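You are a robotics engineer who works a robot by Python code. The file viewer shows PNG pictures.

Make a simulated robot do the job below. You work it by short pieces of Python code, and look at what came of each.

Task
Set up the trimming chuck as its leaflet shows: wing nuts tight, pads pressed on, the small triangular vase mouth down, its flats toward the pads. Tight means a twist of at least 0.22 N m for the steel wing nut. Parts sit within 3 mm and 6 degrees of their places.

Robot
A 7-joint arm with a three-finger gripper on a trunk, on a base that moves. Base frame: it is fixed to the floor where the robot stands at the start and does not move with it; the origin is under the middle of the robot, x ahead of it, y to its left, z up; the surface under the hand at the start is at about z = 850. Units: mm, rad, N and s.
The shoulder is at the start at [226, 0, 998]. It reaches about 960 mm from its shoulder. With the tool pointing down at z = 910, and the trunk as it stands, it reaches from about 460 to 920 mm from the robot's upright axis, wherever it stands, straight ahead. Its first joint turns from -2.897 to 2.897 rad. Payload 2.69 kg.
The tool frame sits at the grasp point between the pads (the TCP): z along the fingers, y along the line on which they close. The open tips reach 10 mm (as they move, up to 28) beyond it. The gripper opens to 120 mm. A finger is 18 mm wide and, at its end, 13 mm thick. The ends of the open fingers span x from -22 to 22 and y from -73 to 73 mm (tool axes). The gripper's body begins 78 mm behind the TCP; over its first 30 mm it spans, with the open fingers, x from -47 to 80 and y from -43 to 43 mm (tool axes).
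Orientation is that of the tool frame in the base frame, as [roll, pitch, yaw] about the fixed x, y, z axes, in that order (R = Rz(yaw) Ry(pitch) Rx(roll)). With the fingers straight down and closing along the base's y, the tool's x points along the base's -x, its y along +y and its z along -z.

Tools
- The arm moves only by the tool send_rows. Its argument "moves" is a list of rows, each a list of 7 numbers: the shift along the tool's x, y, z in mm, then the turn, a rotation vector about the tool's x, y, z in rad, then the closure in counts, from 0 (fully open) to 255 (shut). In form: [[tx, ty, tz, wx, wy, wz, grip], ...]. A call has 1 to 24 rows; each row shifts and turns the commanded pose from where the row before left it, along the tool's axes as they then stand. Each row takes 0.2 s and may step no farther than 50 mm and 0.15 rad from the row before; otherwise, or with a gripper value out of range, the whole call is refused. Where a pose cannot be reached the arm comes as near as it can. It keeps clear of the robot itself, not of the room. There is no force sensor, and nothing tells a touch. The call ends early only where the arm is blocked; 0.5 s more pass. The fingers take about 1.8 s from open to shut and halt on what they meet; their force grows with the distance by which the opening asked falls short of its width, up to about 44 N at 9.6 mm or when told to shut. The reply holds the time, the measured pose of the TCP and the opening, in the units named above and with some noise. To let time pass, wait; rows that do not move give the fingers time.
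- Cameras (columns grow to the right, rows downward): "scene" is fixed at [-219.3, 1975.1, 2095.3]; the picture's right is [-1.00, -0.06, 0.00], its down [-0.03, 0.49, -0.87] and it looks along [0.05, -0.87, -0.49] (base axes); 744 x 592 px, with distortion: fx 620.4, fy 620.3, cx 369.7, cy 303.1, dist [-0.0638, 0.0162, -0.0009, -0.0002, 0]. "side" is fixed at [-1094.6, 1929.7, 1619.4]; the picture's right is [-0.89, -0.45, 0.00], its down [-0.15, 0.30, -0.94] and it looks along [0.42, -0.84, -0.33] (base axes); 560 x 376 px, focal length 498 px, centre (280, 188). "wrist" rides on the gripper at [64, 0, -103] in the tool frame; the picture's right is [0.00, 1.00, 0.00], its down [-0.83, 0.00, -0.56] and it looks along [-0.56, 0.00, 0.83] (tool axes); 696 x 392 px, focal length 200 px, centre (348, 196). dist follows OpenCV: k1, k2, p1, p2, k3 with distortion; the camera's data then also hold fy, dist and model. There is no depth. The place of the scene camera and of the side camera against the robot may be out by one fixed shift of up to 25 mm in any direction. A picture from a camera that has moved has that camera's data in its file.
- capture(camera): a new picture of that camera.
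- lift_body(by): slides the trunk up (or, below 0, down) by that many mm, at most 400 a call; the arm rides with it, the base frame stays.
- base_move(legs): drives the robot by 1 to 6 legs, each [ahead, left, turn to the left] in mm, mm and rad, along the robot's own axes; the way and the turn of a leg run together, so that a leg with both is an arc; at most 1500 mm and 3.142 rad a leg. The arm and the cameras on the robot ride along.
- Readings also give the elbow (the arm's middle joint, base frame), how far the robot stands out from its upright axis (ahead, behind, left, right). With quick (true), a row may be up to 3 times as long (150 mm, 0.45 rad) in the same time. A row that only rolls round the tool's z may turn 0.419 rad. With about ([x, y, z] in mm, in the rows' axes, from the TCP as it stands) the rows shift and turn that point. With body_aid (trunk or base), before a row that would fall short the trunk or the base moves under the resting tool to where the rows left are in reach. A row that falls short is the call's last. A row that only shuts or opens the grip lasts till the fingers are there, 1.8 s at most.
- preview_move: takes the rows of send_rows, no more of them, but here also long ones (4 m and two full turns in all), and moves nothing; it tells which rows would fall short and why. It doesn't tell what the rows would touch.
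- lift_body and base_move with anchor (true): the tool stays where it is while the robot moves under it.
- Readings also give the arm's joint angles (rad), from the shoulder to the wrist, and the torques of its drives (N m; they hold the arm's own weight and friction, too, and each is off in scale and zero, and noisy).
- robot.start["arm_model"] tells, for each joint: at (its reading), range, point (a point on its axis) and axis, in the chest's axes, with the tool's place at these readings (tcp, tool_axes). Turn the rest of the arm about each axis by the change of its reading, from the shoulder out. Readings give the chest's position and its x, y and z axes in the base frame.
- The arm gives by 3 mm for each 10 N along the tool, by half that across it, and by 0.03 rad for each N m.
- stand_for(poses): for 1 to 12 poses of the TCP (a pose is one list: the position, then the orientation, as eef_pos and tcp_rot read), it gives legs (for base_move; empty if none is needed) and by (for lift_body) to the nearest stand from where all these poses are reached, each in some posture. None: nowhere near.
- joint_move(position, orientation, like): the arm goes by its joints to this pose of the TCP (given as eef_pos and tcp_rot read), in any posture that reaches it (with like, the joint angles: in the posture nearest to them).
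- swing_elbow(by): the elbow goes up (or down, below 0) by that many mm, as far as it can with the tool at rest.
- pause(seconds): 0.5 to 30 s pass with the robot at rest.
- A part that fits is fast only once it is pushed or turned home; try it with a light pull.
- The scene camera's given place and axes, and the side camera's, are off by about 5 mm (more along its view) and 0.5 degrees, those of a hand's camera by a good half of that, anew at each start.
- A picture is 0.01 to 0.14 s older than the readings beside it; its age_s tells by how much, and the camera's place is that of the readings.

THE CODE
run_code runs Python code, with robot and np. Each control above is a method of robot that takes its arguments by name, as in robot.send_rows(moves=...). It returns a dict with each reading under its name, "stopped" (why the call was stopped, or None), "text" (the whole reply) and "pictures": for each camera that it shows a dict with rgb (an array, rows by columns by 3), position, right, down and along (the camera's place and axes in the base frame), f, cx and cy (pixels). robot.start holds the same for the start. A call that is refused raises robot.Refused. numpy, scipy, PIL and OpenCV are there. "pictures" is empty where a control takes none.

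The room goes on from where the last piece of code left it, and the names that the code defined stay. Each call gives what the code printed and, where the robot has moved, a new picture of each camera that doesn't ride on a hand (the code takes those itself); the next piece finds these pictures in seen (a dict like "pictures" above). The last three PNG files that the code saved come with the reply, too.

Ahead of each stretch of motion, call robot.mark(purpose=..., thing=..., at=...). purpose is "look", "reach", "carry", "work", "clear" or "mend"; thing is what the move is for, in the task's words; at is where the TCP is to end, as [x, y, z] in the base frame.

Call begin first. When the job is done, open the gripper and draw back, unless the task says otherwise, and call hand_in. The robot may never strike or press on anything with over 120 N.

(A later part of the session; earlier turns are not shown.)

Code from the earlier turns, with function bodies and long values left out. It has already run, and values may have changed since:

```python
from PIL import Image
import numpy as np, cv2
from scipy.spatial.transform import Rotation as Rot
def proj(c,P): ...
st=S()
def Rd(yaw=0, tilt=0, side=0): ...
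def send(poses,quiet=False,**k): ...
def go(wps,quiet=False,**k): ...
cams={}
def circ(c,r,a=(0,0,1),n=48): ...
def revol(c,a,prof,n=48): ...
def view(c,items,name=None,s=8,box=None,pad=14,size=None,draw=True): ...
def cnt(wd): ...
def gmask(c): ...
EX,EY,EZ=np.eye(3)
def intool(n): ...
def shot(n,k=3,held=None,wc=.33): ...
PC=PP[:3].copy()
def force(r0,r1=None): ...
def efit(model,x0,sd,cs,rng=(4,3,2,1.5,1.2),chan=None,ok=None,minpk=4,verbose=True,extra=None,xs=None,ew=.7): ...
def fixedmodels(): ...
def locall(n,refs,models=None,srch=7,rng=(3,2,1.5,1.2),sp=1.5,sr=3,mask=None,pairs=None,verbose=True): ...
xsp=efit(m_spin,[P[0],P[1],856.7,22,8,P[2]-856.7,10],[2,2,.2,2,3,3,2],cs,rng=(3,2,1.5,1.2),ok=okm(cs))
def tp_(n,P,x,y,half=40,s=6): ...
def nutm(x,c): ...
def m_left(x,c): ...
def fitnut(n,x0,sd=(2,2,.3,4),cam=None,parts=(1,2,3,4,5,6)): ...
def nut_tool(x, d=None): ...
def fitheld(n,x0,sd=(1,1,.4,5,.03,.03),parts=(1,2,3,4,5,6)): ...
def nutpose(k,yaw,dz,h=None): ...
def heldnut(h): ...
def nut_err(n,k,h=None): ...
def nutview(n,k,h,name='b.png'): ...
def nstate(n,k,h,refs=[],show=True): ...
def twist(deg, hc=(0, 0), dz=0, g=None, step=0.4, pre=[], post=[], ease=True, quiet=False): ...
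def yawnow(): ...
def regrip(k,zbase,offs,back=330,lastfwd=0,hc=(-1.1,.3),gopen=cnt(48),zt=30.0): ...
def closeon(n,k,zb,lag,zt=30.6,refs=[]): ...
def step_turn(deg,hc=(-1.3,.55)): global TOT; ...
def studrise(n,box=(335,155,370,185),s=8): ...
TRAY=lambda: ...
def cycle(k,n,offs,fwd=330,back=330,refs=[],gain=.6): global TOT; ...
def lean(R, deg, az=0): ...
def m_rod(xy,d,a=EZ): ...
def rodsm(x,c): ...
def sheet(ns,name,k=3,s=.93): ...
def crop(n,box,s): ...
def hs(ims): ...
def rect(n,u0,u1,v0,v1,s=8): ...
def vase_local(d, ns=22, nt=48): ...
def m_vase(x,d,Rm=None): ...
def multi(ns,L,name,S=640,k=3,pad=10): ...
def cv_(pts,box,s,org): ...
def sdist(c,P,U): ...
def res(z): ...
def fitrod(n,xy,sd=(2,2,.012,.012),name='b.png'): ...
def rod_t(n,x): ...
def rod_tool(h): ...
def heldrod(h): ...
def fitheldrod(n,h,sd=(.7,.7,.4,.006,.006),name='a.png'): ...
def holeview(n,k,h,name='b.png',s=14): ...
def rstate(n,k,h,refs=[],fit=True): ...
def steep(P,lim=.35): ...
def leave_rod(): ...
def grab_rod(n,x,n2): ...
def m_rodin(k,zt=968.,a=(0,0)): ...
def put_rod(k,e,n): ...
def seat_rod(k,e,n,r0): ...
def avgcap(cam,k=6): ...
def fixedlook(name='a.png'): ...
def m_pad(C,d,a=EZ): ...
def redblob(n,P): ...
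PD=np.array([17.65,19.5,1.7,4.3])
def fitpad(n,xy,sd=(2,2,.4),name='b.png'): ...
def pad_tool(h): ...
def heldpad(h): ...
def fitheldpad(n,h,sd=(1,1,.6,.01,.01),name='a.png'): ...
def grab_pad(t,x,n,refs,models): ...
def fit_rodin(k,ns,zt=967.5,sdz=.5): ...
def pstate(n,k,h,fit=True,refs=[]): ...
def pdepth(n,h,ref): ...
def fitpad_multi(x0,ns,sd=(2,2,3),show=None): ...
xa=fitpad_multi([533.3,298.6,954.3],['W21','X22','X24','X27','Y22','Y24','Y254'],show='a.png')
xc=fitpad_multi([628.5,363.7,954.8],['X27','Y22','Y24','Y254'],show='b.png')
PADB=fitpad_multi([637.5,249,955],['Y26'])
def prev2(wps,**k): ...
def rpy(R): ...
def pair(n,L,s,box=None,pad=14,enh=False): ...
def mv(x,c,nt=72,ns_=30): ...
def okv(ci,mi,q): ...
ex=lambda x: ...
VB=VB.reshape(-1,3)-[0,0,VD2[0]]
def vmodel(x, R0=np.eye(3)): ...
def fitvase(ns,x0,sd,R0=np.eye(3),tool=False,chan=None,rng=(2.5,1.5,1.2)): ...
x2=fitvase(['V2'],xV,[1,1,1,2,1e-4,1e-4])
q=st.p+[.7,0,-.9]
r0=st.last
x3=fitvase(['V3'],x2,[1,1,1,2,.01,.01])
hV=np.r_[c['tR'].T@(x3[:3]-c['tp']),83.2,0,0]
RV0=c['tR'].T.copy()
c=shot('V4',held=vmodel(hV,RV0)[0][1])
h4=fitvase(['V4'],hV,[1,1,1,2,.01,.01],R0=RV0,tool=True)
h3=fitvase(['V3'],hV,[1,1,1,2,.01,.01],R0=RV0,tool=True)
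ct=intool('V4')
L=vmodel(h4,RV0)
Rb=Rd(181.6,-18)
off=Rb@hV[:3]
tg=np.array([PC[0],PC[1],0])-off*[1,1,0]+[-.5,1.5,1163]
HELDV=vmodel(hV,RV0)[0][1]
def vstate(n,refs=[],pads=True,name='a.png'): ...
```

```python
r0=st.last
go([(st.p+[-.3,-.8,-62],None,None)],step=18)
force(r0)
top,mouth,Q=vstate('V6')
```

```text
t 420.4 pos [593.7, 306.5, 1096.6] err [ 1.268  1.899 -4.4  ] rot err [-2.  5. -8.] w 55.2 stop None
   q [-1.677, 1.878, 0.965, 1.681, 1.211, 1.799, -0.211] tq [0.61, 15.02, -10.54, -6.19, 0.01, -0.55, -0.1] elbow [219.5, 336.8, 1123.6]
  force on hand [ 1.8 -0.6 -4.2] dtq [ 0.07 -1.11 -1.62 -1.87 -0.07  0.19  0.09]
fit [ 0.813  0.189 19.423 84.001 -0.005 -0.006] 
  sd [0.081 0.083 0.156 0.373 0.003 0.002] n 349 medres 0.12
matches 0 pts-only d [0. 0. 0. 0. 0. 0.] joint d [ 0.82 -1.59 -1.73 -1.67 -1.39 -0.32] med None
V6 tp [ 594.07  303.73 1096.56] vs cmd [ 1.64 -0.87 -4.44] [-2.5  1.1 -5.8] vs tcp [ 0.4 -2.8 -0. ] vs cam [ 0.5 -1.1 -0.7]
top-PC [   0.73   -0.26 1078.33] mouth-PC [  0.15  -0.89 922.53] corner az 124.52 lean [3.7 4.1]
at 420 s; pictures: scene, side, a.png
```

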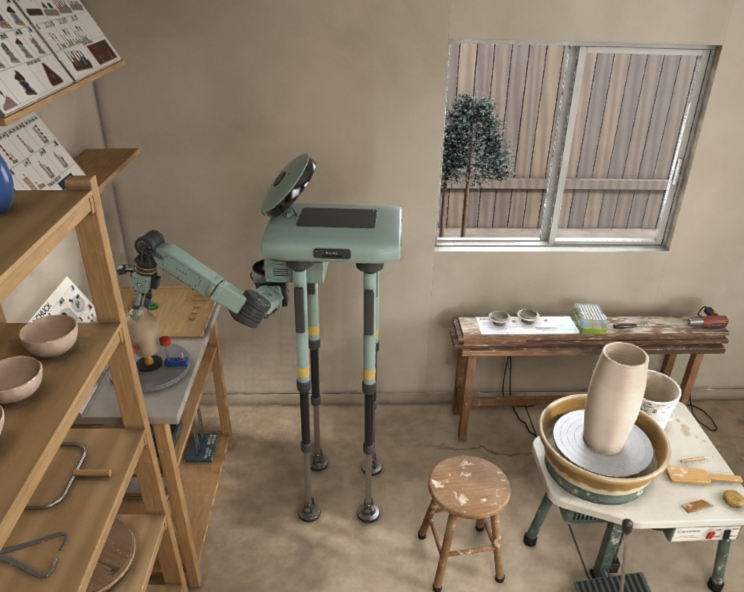

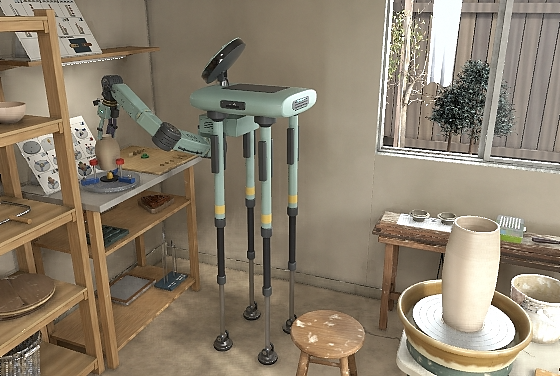

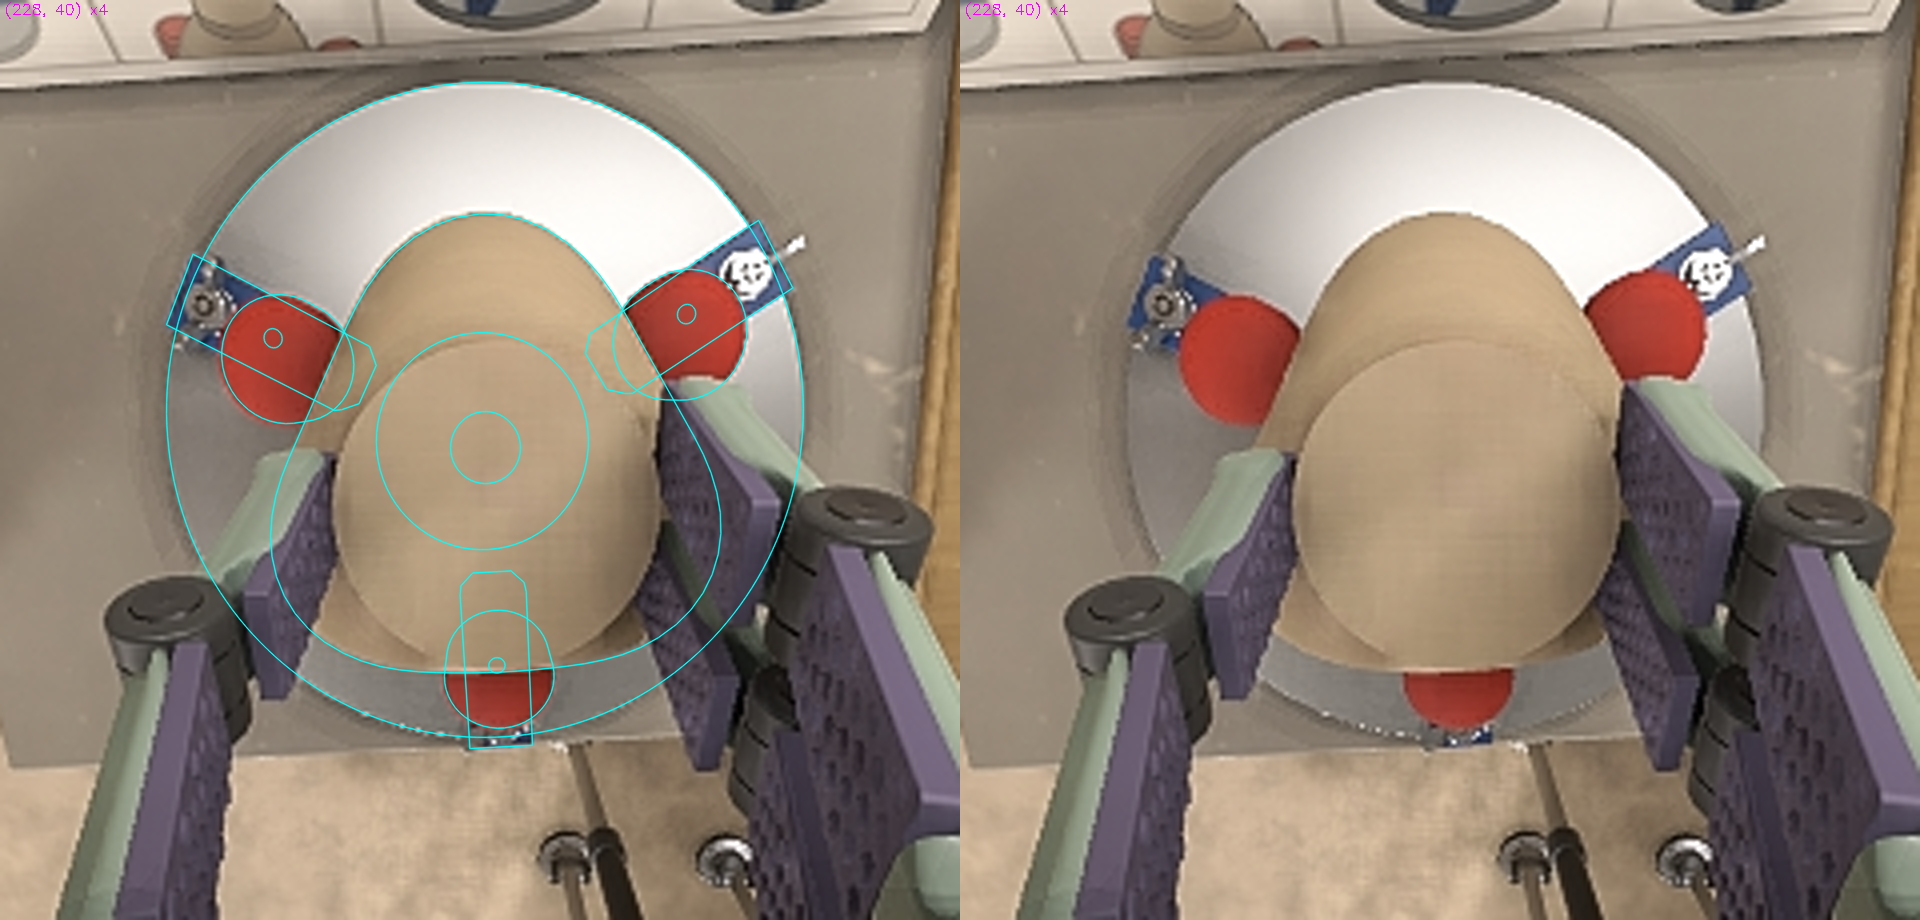

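```python
go([(st.p+[-.3,.6,-41.3],None,None)],step=14)
force(r0)
top,mouth,Q=vstate('V7',refs=['V6'])
```

```text
t 421.6 pos [594.7, 305.1, 1057.4] err [ 2.568 -0.101 -2.3  ] rot err [-3.  4. -8.] w 55.2 stop None
   q [-1.703, 1.817, 1.007, 1.77, 1.251, 1.747, -0.23] tq [0.81, 14.34, -9.8, -5.62, 0.14, -0.67, -0.15] elbow [209.1, 344.2, 1104.8]
  force on hand [ 0.5 -0.8 -1.8] dtq [ 0.27 -1.79 -0.88 -1.3   0.06  0.07  0.04]
fit [ 0.834  0.198 19.4   83.948 -0.004 -0.005] 
  sd [0.079 0.079 0.156 0.391 0.003 0.002] n 347 medres 0.12
matches 220 pts-only d [ 0.85 -1.27 -1.5  -1.22 -3.4  -0.  ] joint d [ 0.87 -1.3  -1.48 -1.16 -3.32  0.  ] med 0.31
V7 tp [ 594.32  304.34 1056.79] vs cmd [ 2.18 -0.86 -2.91] [-2.9 -0.9 -5.1] vs tcp [-0.4 -0.8 -0.6] vs cam [ 0.8 -2.3 -0.9]
top-PC [   1.02    0.35 1038.6 ] mouth-PC [  0.64  -0.32 882.8 ] corner az 124.5 lean [2.5 4.3]
at 422 s; pictures: scene, side, a.png
```

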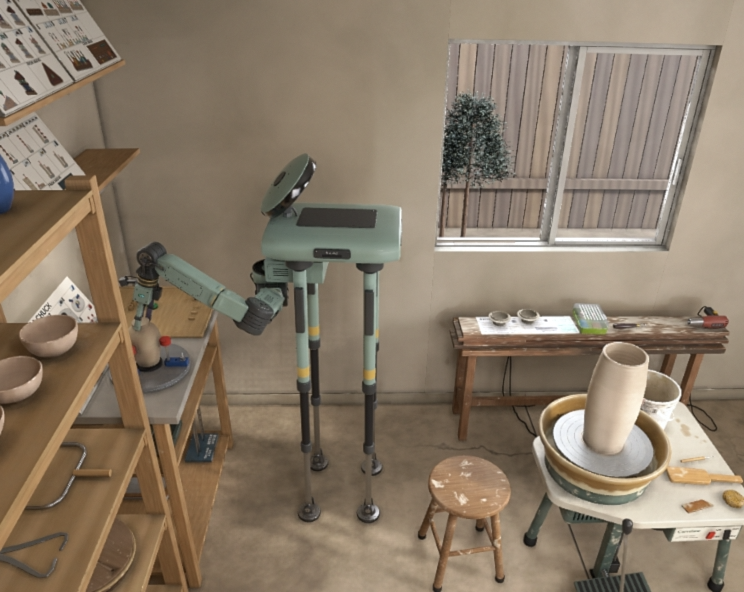

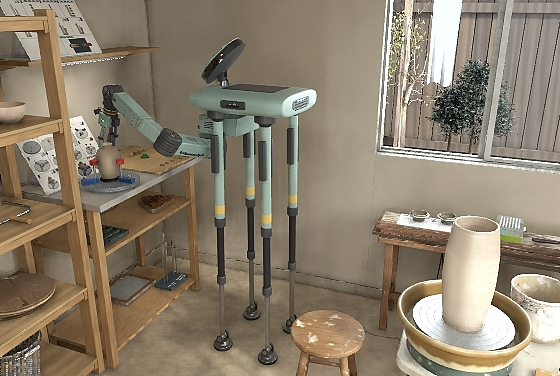

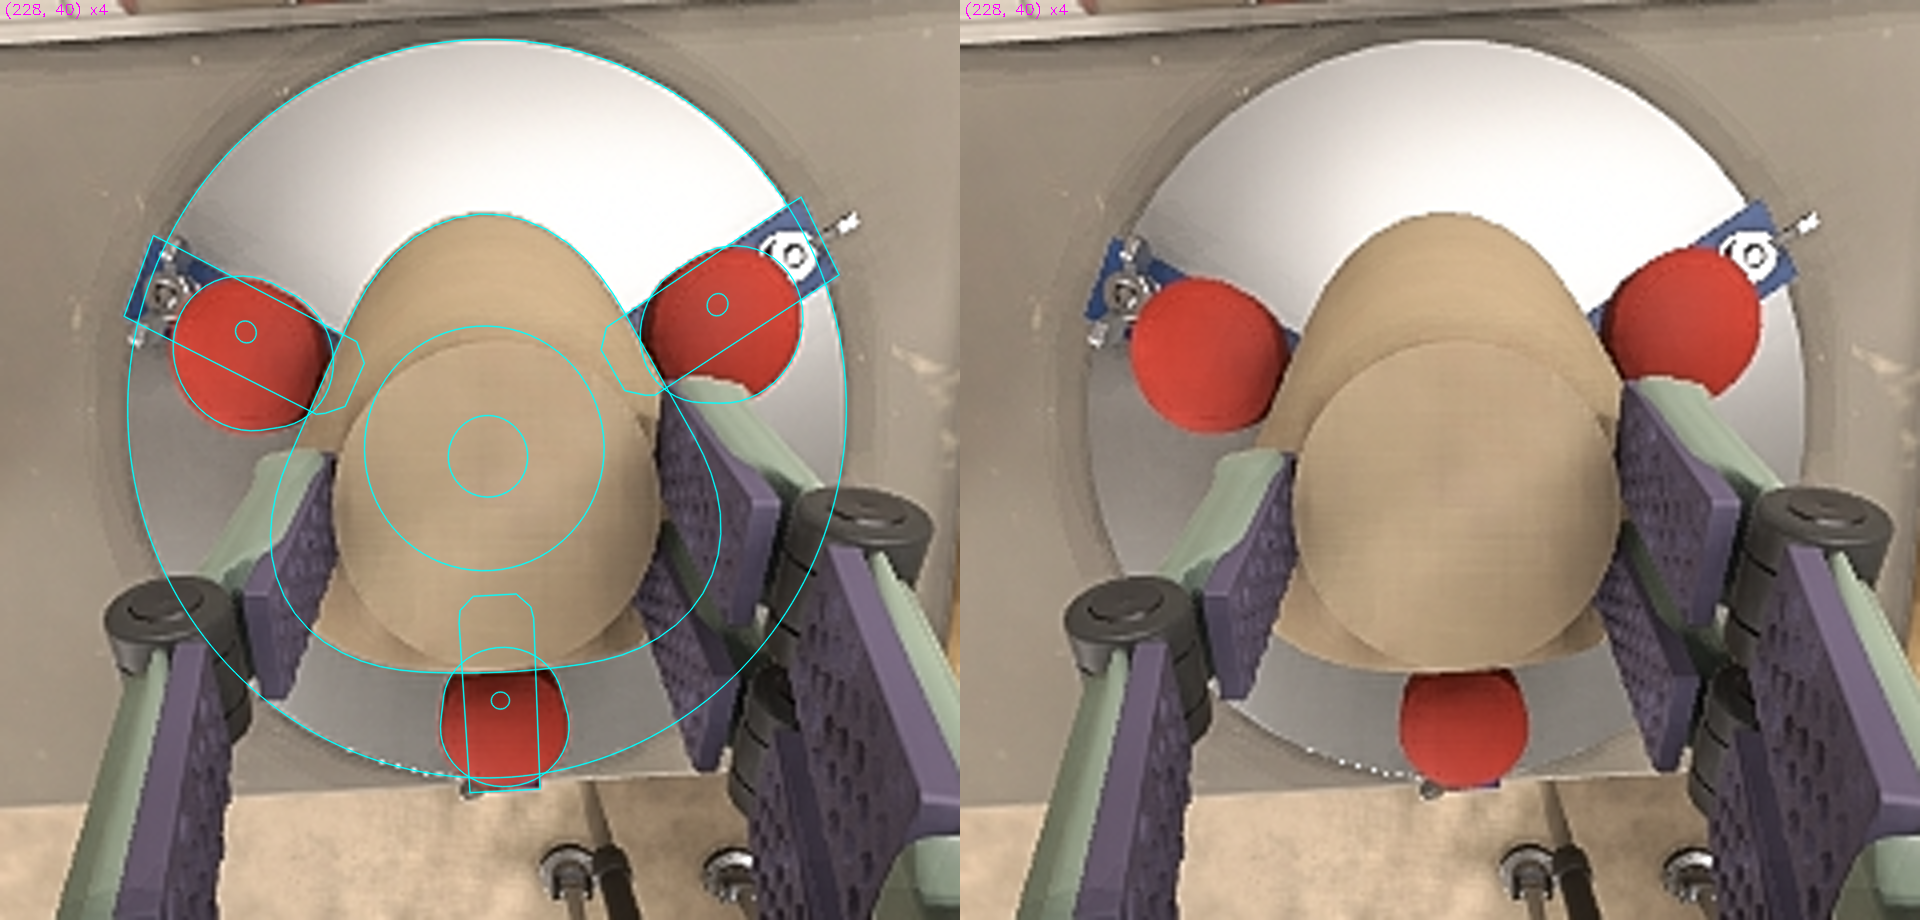

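```python
r0=st.last
go([(st.p+[-.6,.1,-7.8],None,None)],step=3.5)
force(r0)
top,mouth,Q=vstate('V8',refs=['V7'])
```

```text
t 422.6 pos [591.5, 305.5, 1052.7] err [-0.032  0.199  0.8  ] rot err [ 1. -1. -9.] w 55.2 stop None
   q [-1.714, 1.805, 1.011, 1.789, 1.262, 1.737, -0.23] tq [-0.37, 12.78, -7.24, -3.7, 0.08, -0.03, -0.17] elbow [204.3, 345.7, 1100.7]
  force on hand [1.  0.2 7. ] dtq [-1.18 -1.56  2.56  1.92 -0.06  0.64 -0.02]
fit [ 0.839  0.206 19.408 83.915 -0.005 -0.006] 
  sd [0.077 0.079 0.154 0.39  0.003 0.002] n 344 medres 0.11
matches 212 pts-only d [ 1.08 -1.07 -0.23 -0.13 -2.56 -0.45] joint d [ 1.11 -1.05 -0.23 -0.18 -2.51 -0.5 ] med 0.17
V8 tp [ 592.81  304.6  1051.52] vs cmd [ 1.28 -0.7  -0.38] [ 0.4 -3.7 -5.8] vs tcp [ 1.3 -0.9 -1.2] vs cam [ 0.7 -1.5  0.9]
top-PC [  -0.43    0.65 1033.35] mouth-PC [ -0.26   0.54 877.55] corner az 124.43 lean [-1.1  0.7]
at 423 s; pictures: scene, side, a.png
```

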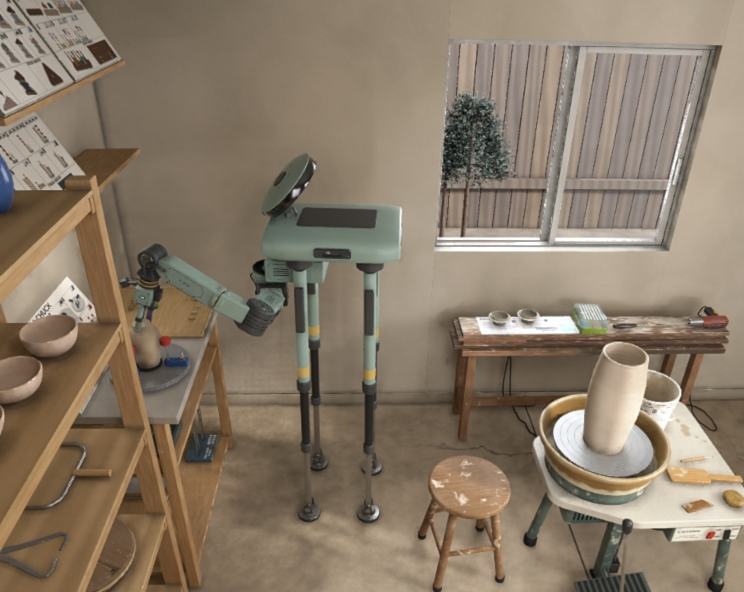

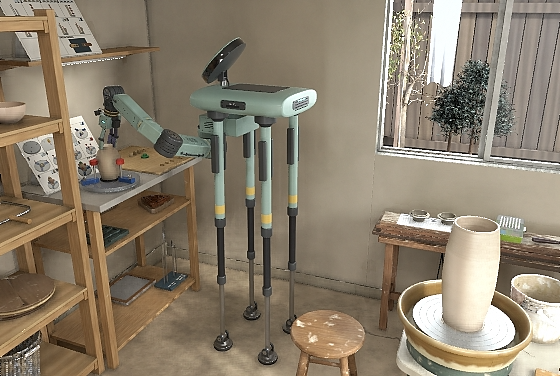

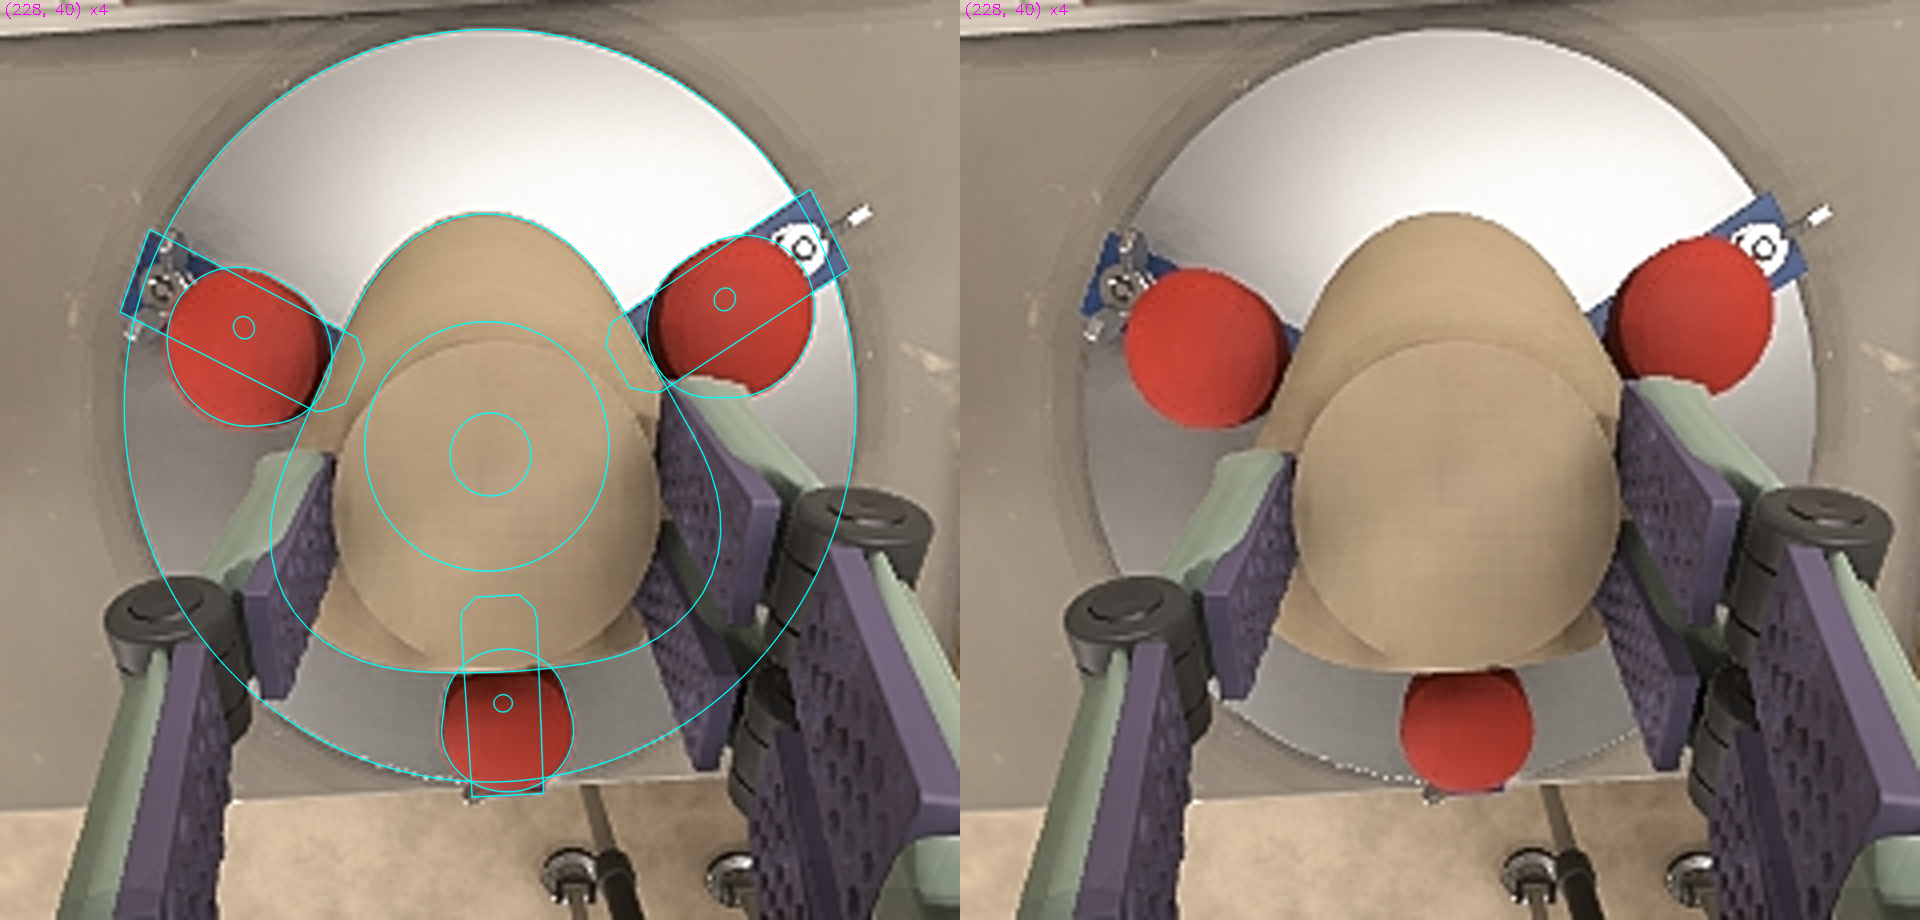

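```python
robot.mark(purpose='clear',thing='vase',at=[590,305,1090])
q=st.p+[0,0,.8]
send([(q,st.R,cnt(70))],quiet=True)
go([(st.p+[-2,0,36],None,None)],step=20)
c=shot('V9')
x9=[PC[0],PC[1],1033.2,124.5,0,0]
c['held']=None
# register against the chuck with the vase's picture area left out
mk=gmask(c);cv2.fillConvexPoly(mk,cv2.convexHull(proj(c,(vmodel(np.array(x9))[0][1]-[PC[0],PC[1],0])*[1.05,1.05,1]+[PC[0],PC[1],0]).round().astype(np.int32)),0)
locall('V9',['V8'],mask=mk)
x9=fitvase(['V9'],x9,[1.5,1.5,1.5,3,.01,.01]);print('vase rel PC',(x9[:2]-PC[:2]).round(2))
L=fixedmodels()+[m_pad(x,PD)[0] for x in (xa,xc,PADB)]+vmodel(x9)
b=(248,55,448,255);Image.fromarray(np.hstack([view(c,L,s=5,box=b),view(c,L,s=5,box=b,draw=False)])).save('a.png')
for tl in (0,5,8):
    Rs_=Rd(165,-tl)
    prev2([([700,60,1060],Rd(170,-10),None),([737,-92,950],Rs_,None),([737,-92,897],None,None),([737,-92,940],None,None),([680,100,1080],None,None),([600,304,1094],None,None),([600,304,1072],None,None)])
```

```text
t 424.4 pos [591.7, 305.1, 1087.2] err [ 2.168 -0.201 -1.5  ] rot err [ 1.  0. -2.] w 69.9 stop None
   q [-1.696, 1.861, 0.97, 1.719, 1.22, 1.78, -0.225] tq [0.31, 13.13, -8.51, -4.99, 0.18, -0.42, -0.15] elbow [213.9, 338.8, 1120.0]
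matches 212 pts-only d [ 0.64 -1.84 -1.14 -0.95 -3.25  1.86] joint d [ 0.62 -1.85 -1.18 -0.99 -3.39  1.86] med 0.28
V9 tp [ 591.03  303.62 1086.6 ] vs cmd [ 1.49 -1.68 -2.1 ] [-0.1 -4.2  1.5] vs tcp [-0.7 -1.5 -0.6] vs cam [ 1.1 -2.4 -0.9]
fit [ 599.793  304.557 1033.481  125.057    0.002   -0.008] 
  sd [0.069 0.069 0.188 0.244 0.002 0.002] n 463 medres 0.11
vase rel PC [-0.31  0.66]
would fall short: row 22, 23 (row 22: the arm would meet the robot's body; short by 21.0 mm and 0.0 rad; another posture of the arm reaches the last pose; with body_aid the robot looks for a place from which the rows are in reach) -> [ 613.  271. 1092.]
every row is in reach -> 
every row is in reach ->
at 424 s; pictures: scene, side, a.png
```

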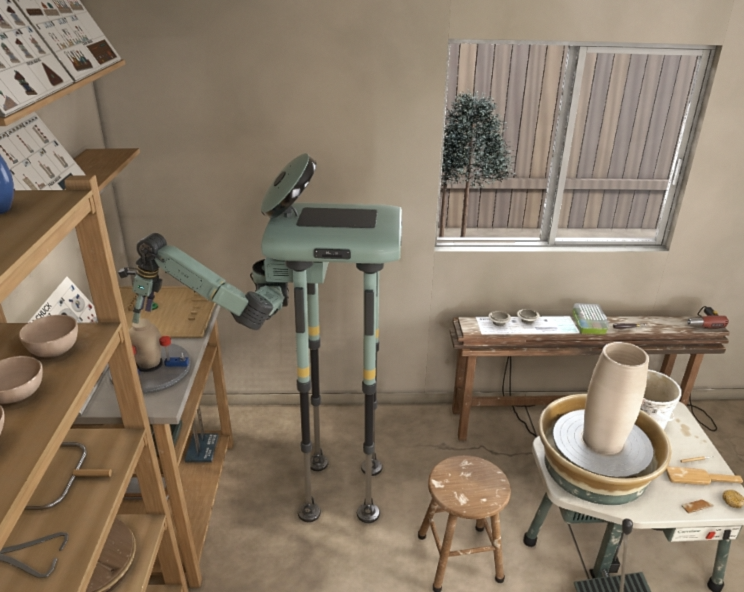

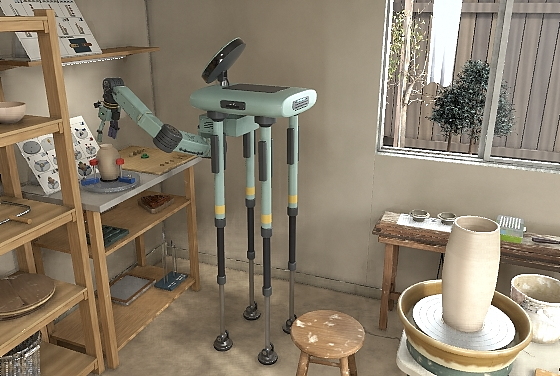

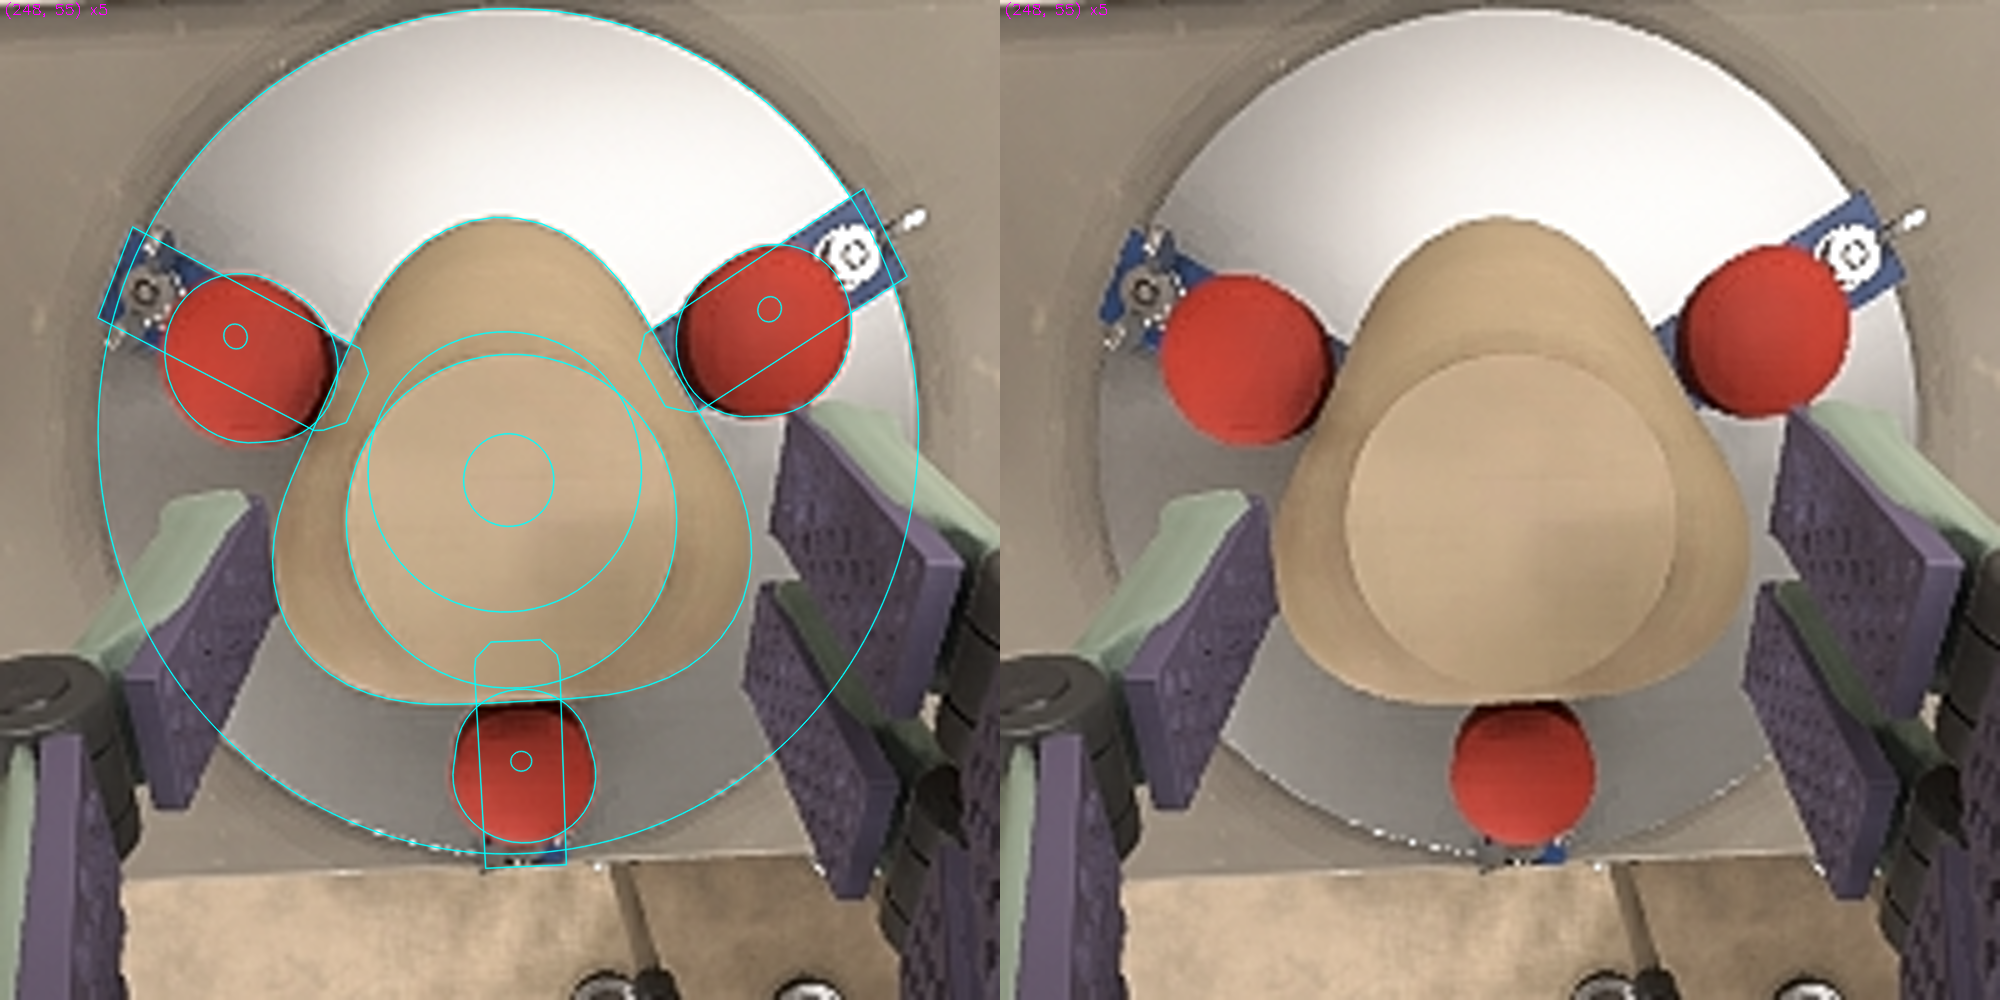

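```python
Rs_=Rd(172,-7)
hov=np.array([xsp[0],xsp[1],856.7+18.6+15])-Rs_@[0,0,29.]+[0,1.5,2]
robot.mark(purpose='reach',thing='spinner',at=list((hov-[0,0,24]).round(1)))
go([([650,170,1086],Rd(178,-14),cnt(55)),(hov+[0,5,45],Rs_,cnt(36)),(hov,None,None)],step=45,blend=25)
c=shot('G0');locall('G0',['V1'],models=[])
GRN=[-1.,1.,0]
def mspin(x,d=None,a=EZ):
    d=SD if d is None else d
    C=np.array(x[:3]);return [('hull',revol(C,a,[(0,d[0]),(d[1],d[0])])),('hull',revol(C,a,[(d[1],d[3]),(d[2]-d[4],d[3]),(d[2],d[3]-d[4])]))]
SD=np.array([21.94,7.6,18.6,11.,.5])
L=mspin(xsp);Image.fromarray(pair('G0',L,10,pad=16)).save('a.png')
```

```text
t 427.8 pos [733.7, -92.4, 921.1] err [-0.34  -2.274  0.016] rot err [-4.  1. -1.] w 36.2 stop None
   q [-0.752, 1.904, 1.433, 1.763, 1.311, 1.557, -0.902] tq [0.7, 14.52, -9.1, -5.2, -0.01, 0.17, -0.07] elbow [498.7, 204.9, 1124.5]
matches 33 pts-only d [ 1.23 -2.22  0.01 -3.21 -1.46  1.47] joint d [ 1.23 -2.22  0.01 -3.21 -1.46  1.47] med 0.45
G0 tp [734.83 -93.77 921.34] vs cmd [ 0.79 -3.65  0.25] [-6.2 -1.1  0.9] vs tcp [ 1.1 -1.4  0.2] vs cam [ 1.8 -1.7 -0.4]
at 428 s; pictures: scene, side, a.png
```

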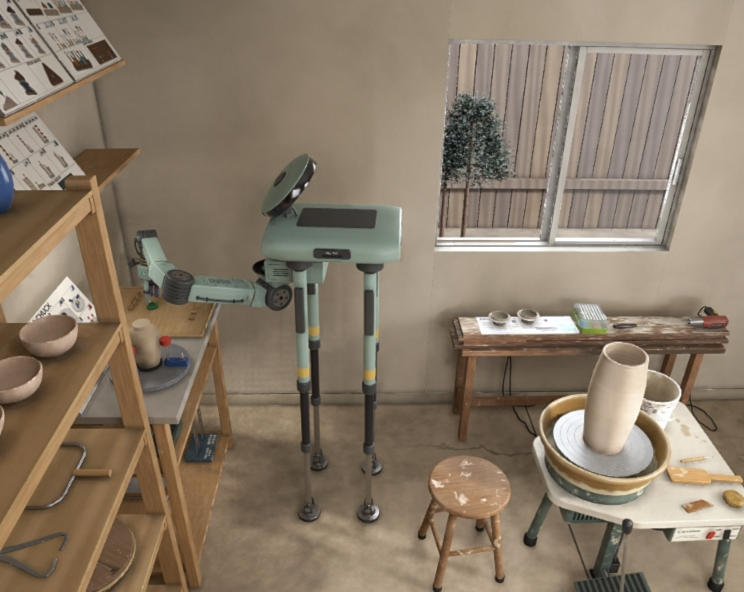

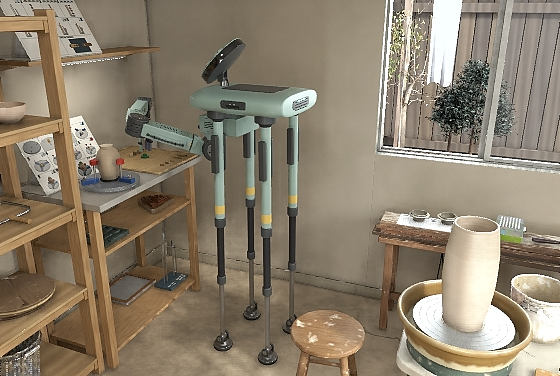

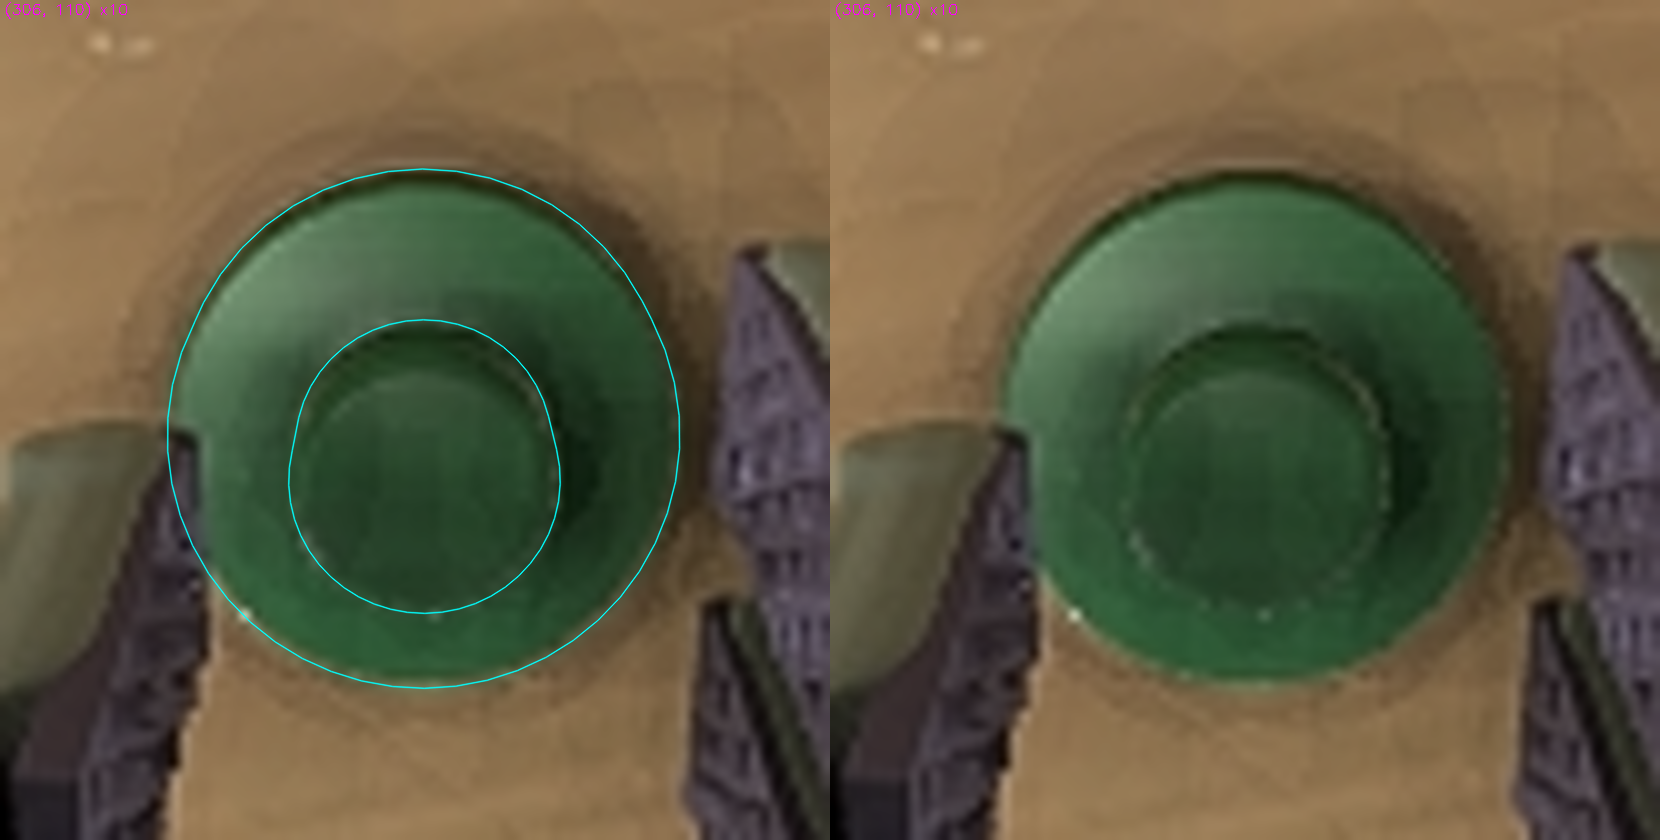

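```python
def fitspin(n,x0,sd,tool=False,a=EZ,w=1.):
    c=intool(n) if tool else cams[n];m=gmask({**c,'held':None,'w':c['w']+w})
    return efit(lambda x,c:mspin(x,a=a)[:1],x0,sd,[c],rng=(2.5,1.5,1.2),minpk=8,ok=lambda ci,mi,q:m[int(q[1]),int(q[0])]>0)
cs=[cams[n] for n in ('G0','Y20','Y21')];mk=[gmask({**c,'held':None}) for c in cs]
z=efit(lambda x,c:mspin([x[0]+(x[7] if c is not cs[0] else 0),x[1]+(x[8] if c is not cs[0] else 0),x[2]],np.r_[x[3:7],.5]),[*xsp[:2],856.7,21.9,7.6,18.6,11,0,0],[1,1,.7,.5,1,1,.5,1,1],cs,rng=(2,1.5,1.2),minpk=6,ok=lambda ci,mi,q:mk[ci][int(q[1]),int(q[0])]>0)
SD=np.r_[z[3:7],.5]
xs=fitspin('G0',z[:3],[1,1,.5])
c=cams['G0'];tg=xs+[0,0,SD[1]+7.3]-c['tR']@[0,0.3,25.3];d=tg-c['tp'];print(tg,d)
go([(st.p+d*[.8,.8,.5],None,None),(st.p+d*[.8,.8,1]+[0,0,2.],None,cnt(31))],step=12,blend=4)
c=shot('G1');locall('G1',['G0'],models=[])
xs1=fitspin('G1',xs,[1,1,.7])
e=xs1+[0,0,SD[1]+7.3]-c['tR']@[0,0.3,25.3]-c['tp'];print('err',e)
Image.fromarray(pair('G1',mspin(xs1),9,pad=16)).save('a.png')
```

```text
fit [737.898 -92.558 856.518  21.495   8.602  19.595  10.567  -0.4     0.041] 
  sd [0.15  0.081 0.495 0.099 0.264 0.364 0.092 0.174 0.628] n 443 medres 0.18
fit [737.905 -92.484 856.397] 
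  sd [0.126 0.115 0.371] n 137 medres 0.21
[734.865 -91.603 897.402] [  0.04    2.171 -23.935]
t 429.2 pos [733.9, -89.6, 897.4] err [-0.172 -1.211 -1.749] rot err [-2.  3. -6.] w 30.8 stop None
   q [-0.761, 1.876, 1.468, 1.791, 1.344, 1.524, -0.908] tq [0.73, 14.81, -9.24, -5.0, 0.08, 0.09, -0.23] elbow [500.4, 211.1, 1110.2]
matches 86 pts-only d [ 1.2  -1.76 -0.63 -2.79 -1.06 -1.15] joint d [ 1.2  -1.76 -0.63 -2.79 -1.06 -1.15] med 0.25
G1 tp [734.76 -91.11 897.  ] vs cmd [ 0.69 -2.72 -2.14] [-4.8 -0.2 -4. ] vs tcp [ 0.9 -1.5 -0.4] vs cam [ 2.  -1.1  0.6]
fit [737.878 -92.001 856.277] 
  sd [0.12  0.138 0.366] n 99 medres 0.12
err [ 0.104 -0.034  0.281]
at 429 s; pictures: scene, side, a.png
```

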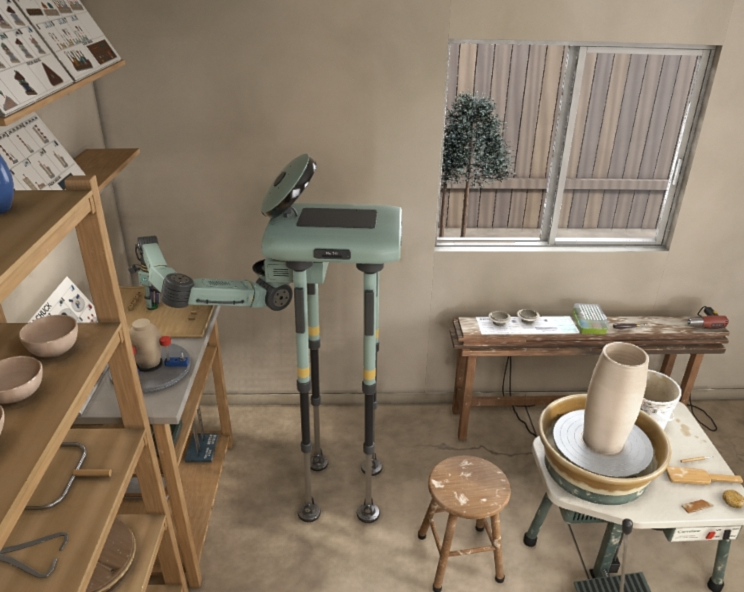

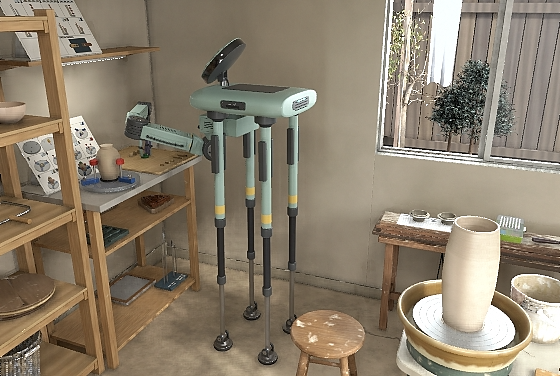

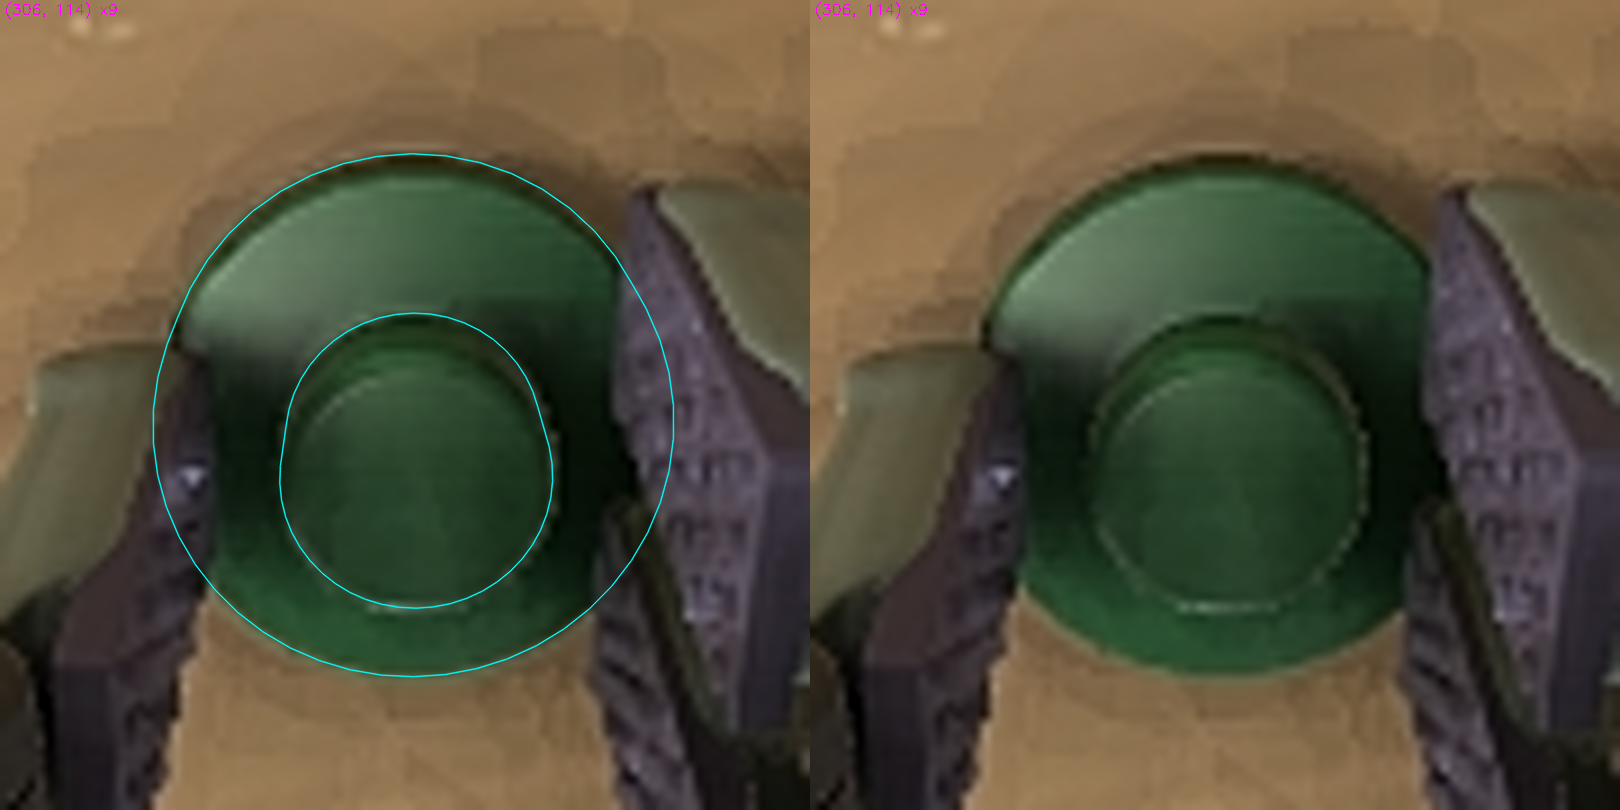

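```python
send([(st.p,st.R,cnt(24)),(st.p,st.R,cnt(17))])
c=shot('G2');locall('G2',['G1'],models=[])
aS=c['tR'].T@EZ
hS0=c['tR'].T@(xs1-c['tp']);print(hS0,aS)
def fitheldspin(n,h,sd=(1,1,.5,.03,.03),name='a.png'):
    ct=intool(n);m=gmask({**ct,'held':None,'w':ct['w']+1.})
    def f(x,c):
        a=aS+[x[3],x[4],0];a=a/np.linalg.norm(a);return mspin(x,a=a)+[('loop',circ(np.array(x[:3])+a*SD[1],SD[0],a,48))]
    x=efit(f,h,sd,[ct],rng=(2,1.5,1.2),minpk=6,ok=lambda ci,mi,q:m[int(q[1]),int(q[0])]>0 and (mi<2 or q[1]<150))
    L=f(x,None);Image.fromarray(np.hstack([view(ct,L,s=9,pad=18),view(ct,L,s=9,pad=18,draw=False)])).save(name);return x
hS=fitheldspin('G2',np.r_[hS0,0,0])
```

```text
t 430.1 pos [733.9, -89.6, 897.3] err [-0.172 -1.211 -1.849] rot err [-2.  3. -6.] w 20.4 stop None
   q [-0.761, 1.876, 1.468, 1.791, 1.344, 1.524, -0.908] tq [0.37, 14.48, -9.66, -4.78, 0.09, 0.15, -0.14] elbow [500.4, 211.1, 1110.2]
matches 102 pts-only d [ 1.22 -1.78 -0.58 -2.59 -0.86 -0.86] joint d [ 1.22 -1.78 -0.58 -2.59 -0.86 -0.86] med 0.07
G2 tp [734.78 -91.12 896.99] vs cmd [ 0.71 -2.73 -2.16] [-4.6 -0.  -3.7] vs tcp [ 0.9 -1.5 -0.3] vs cam [ 2.1 -1.1  0.7]
[-1.82   0.244 40.802] [ 0.123  0.005 -0.992]
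fit [-1.963  0.332 41.174 -0.016  0.012] 
  sd [0.167 0.197 0.328 0.01  0.017] n 182 medres 0.22
at 430 s; pictures: scene, side, a.png
```

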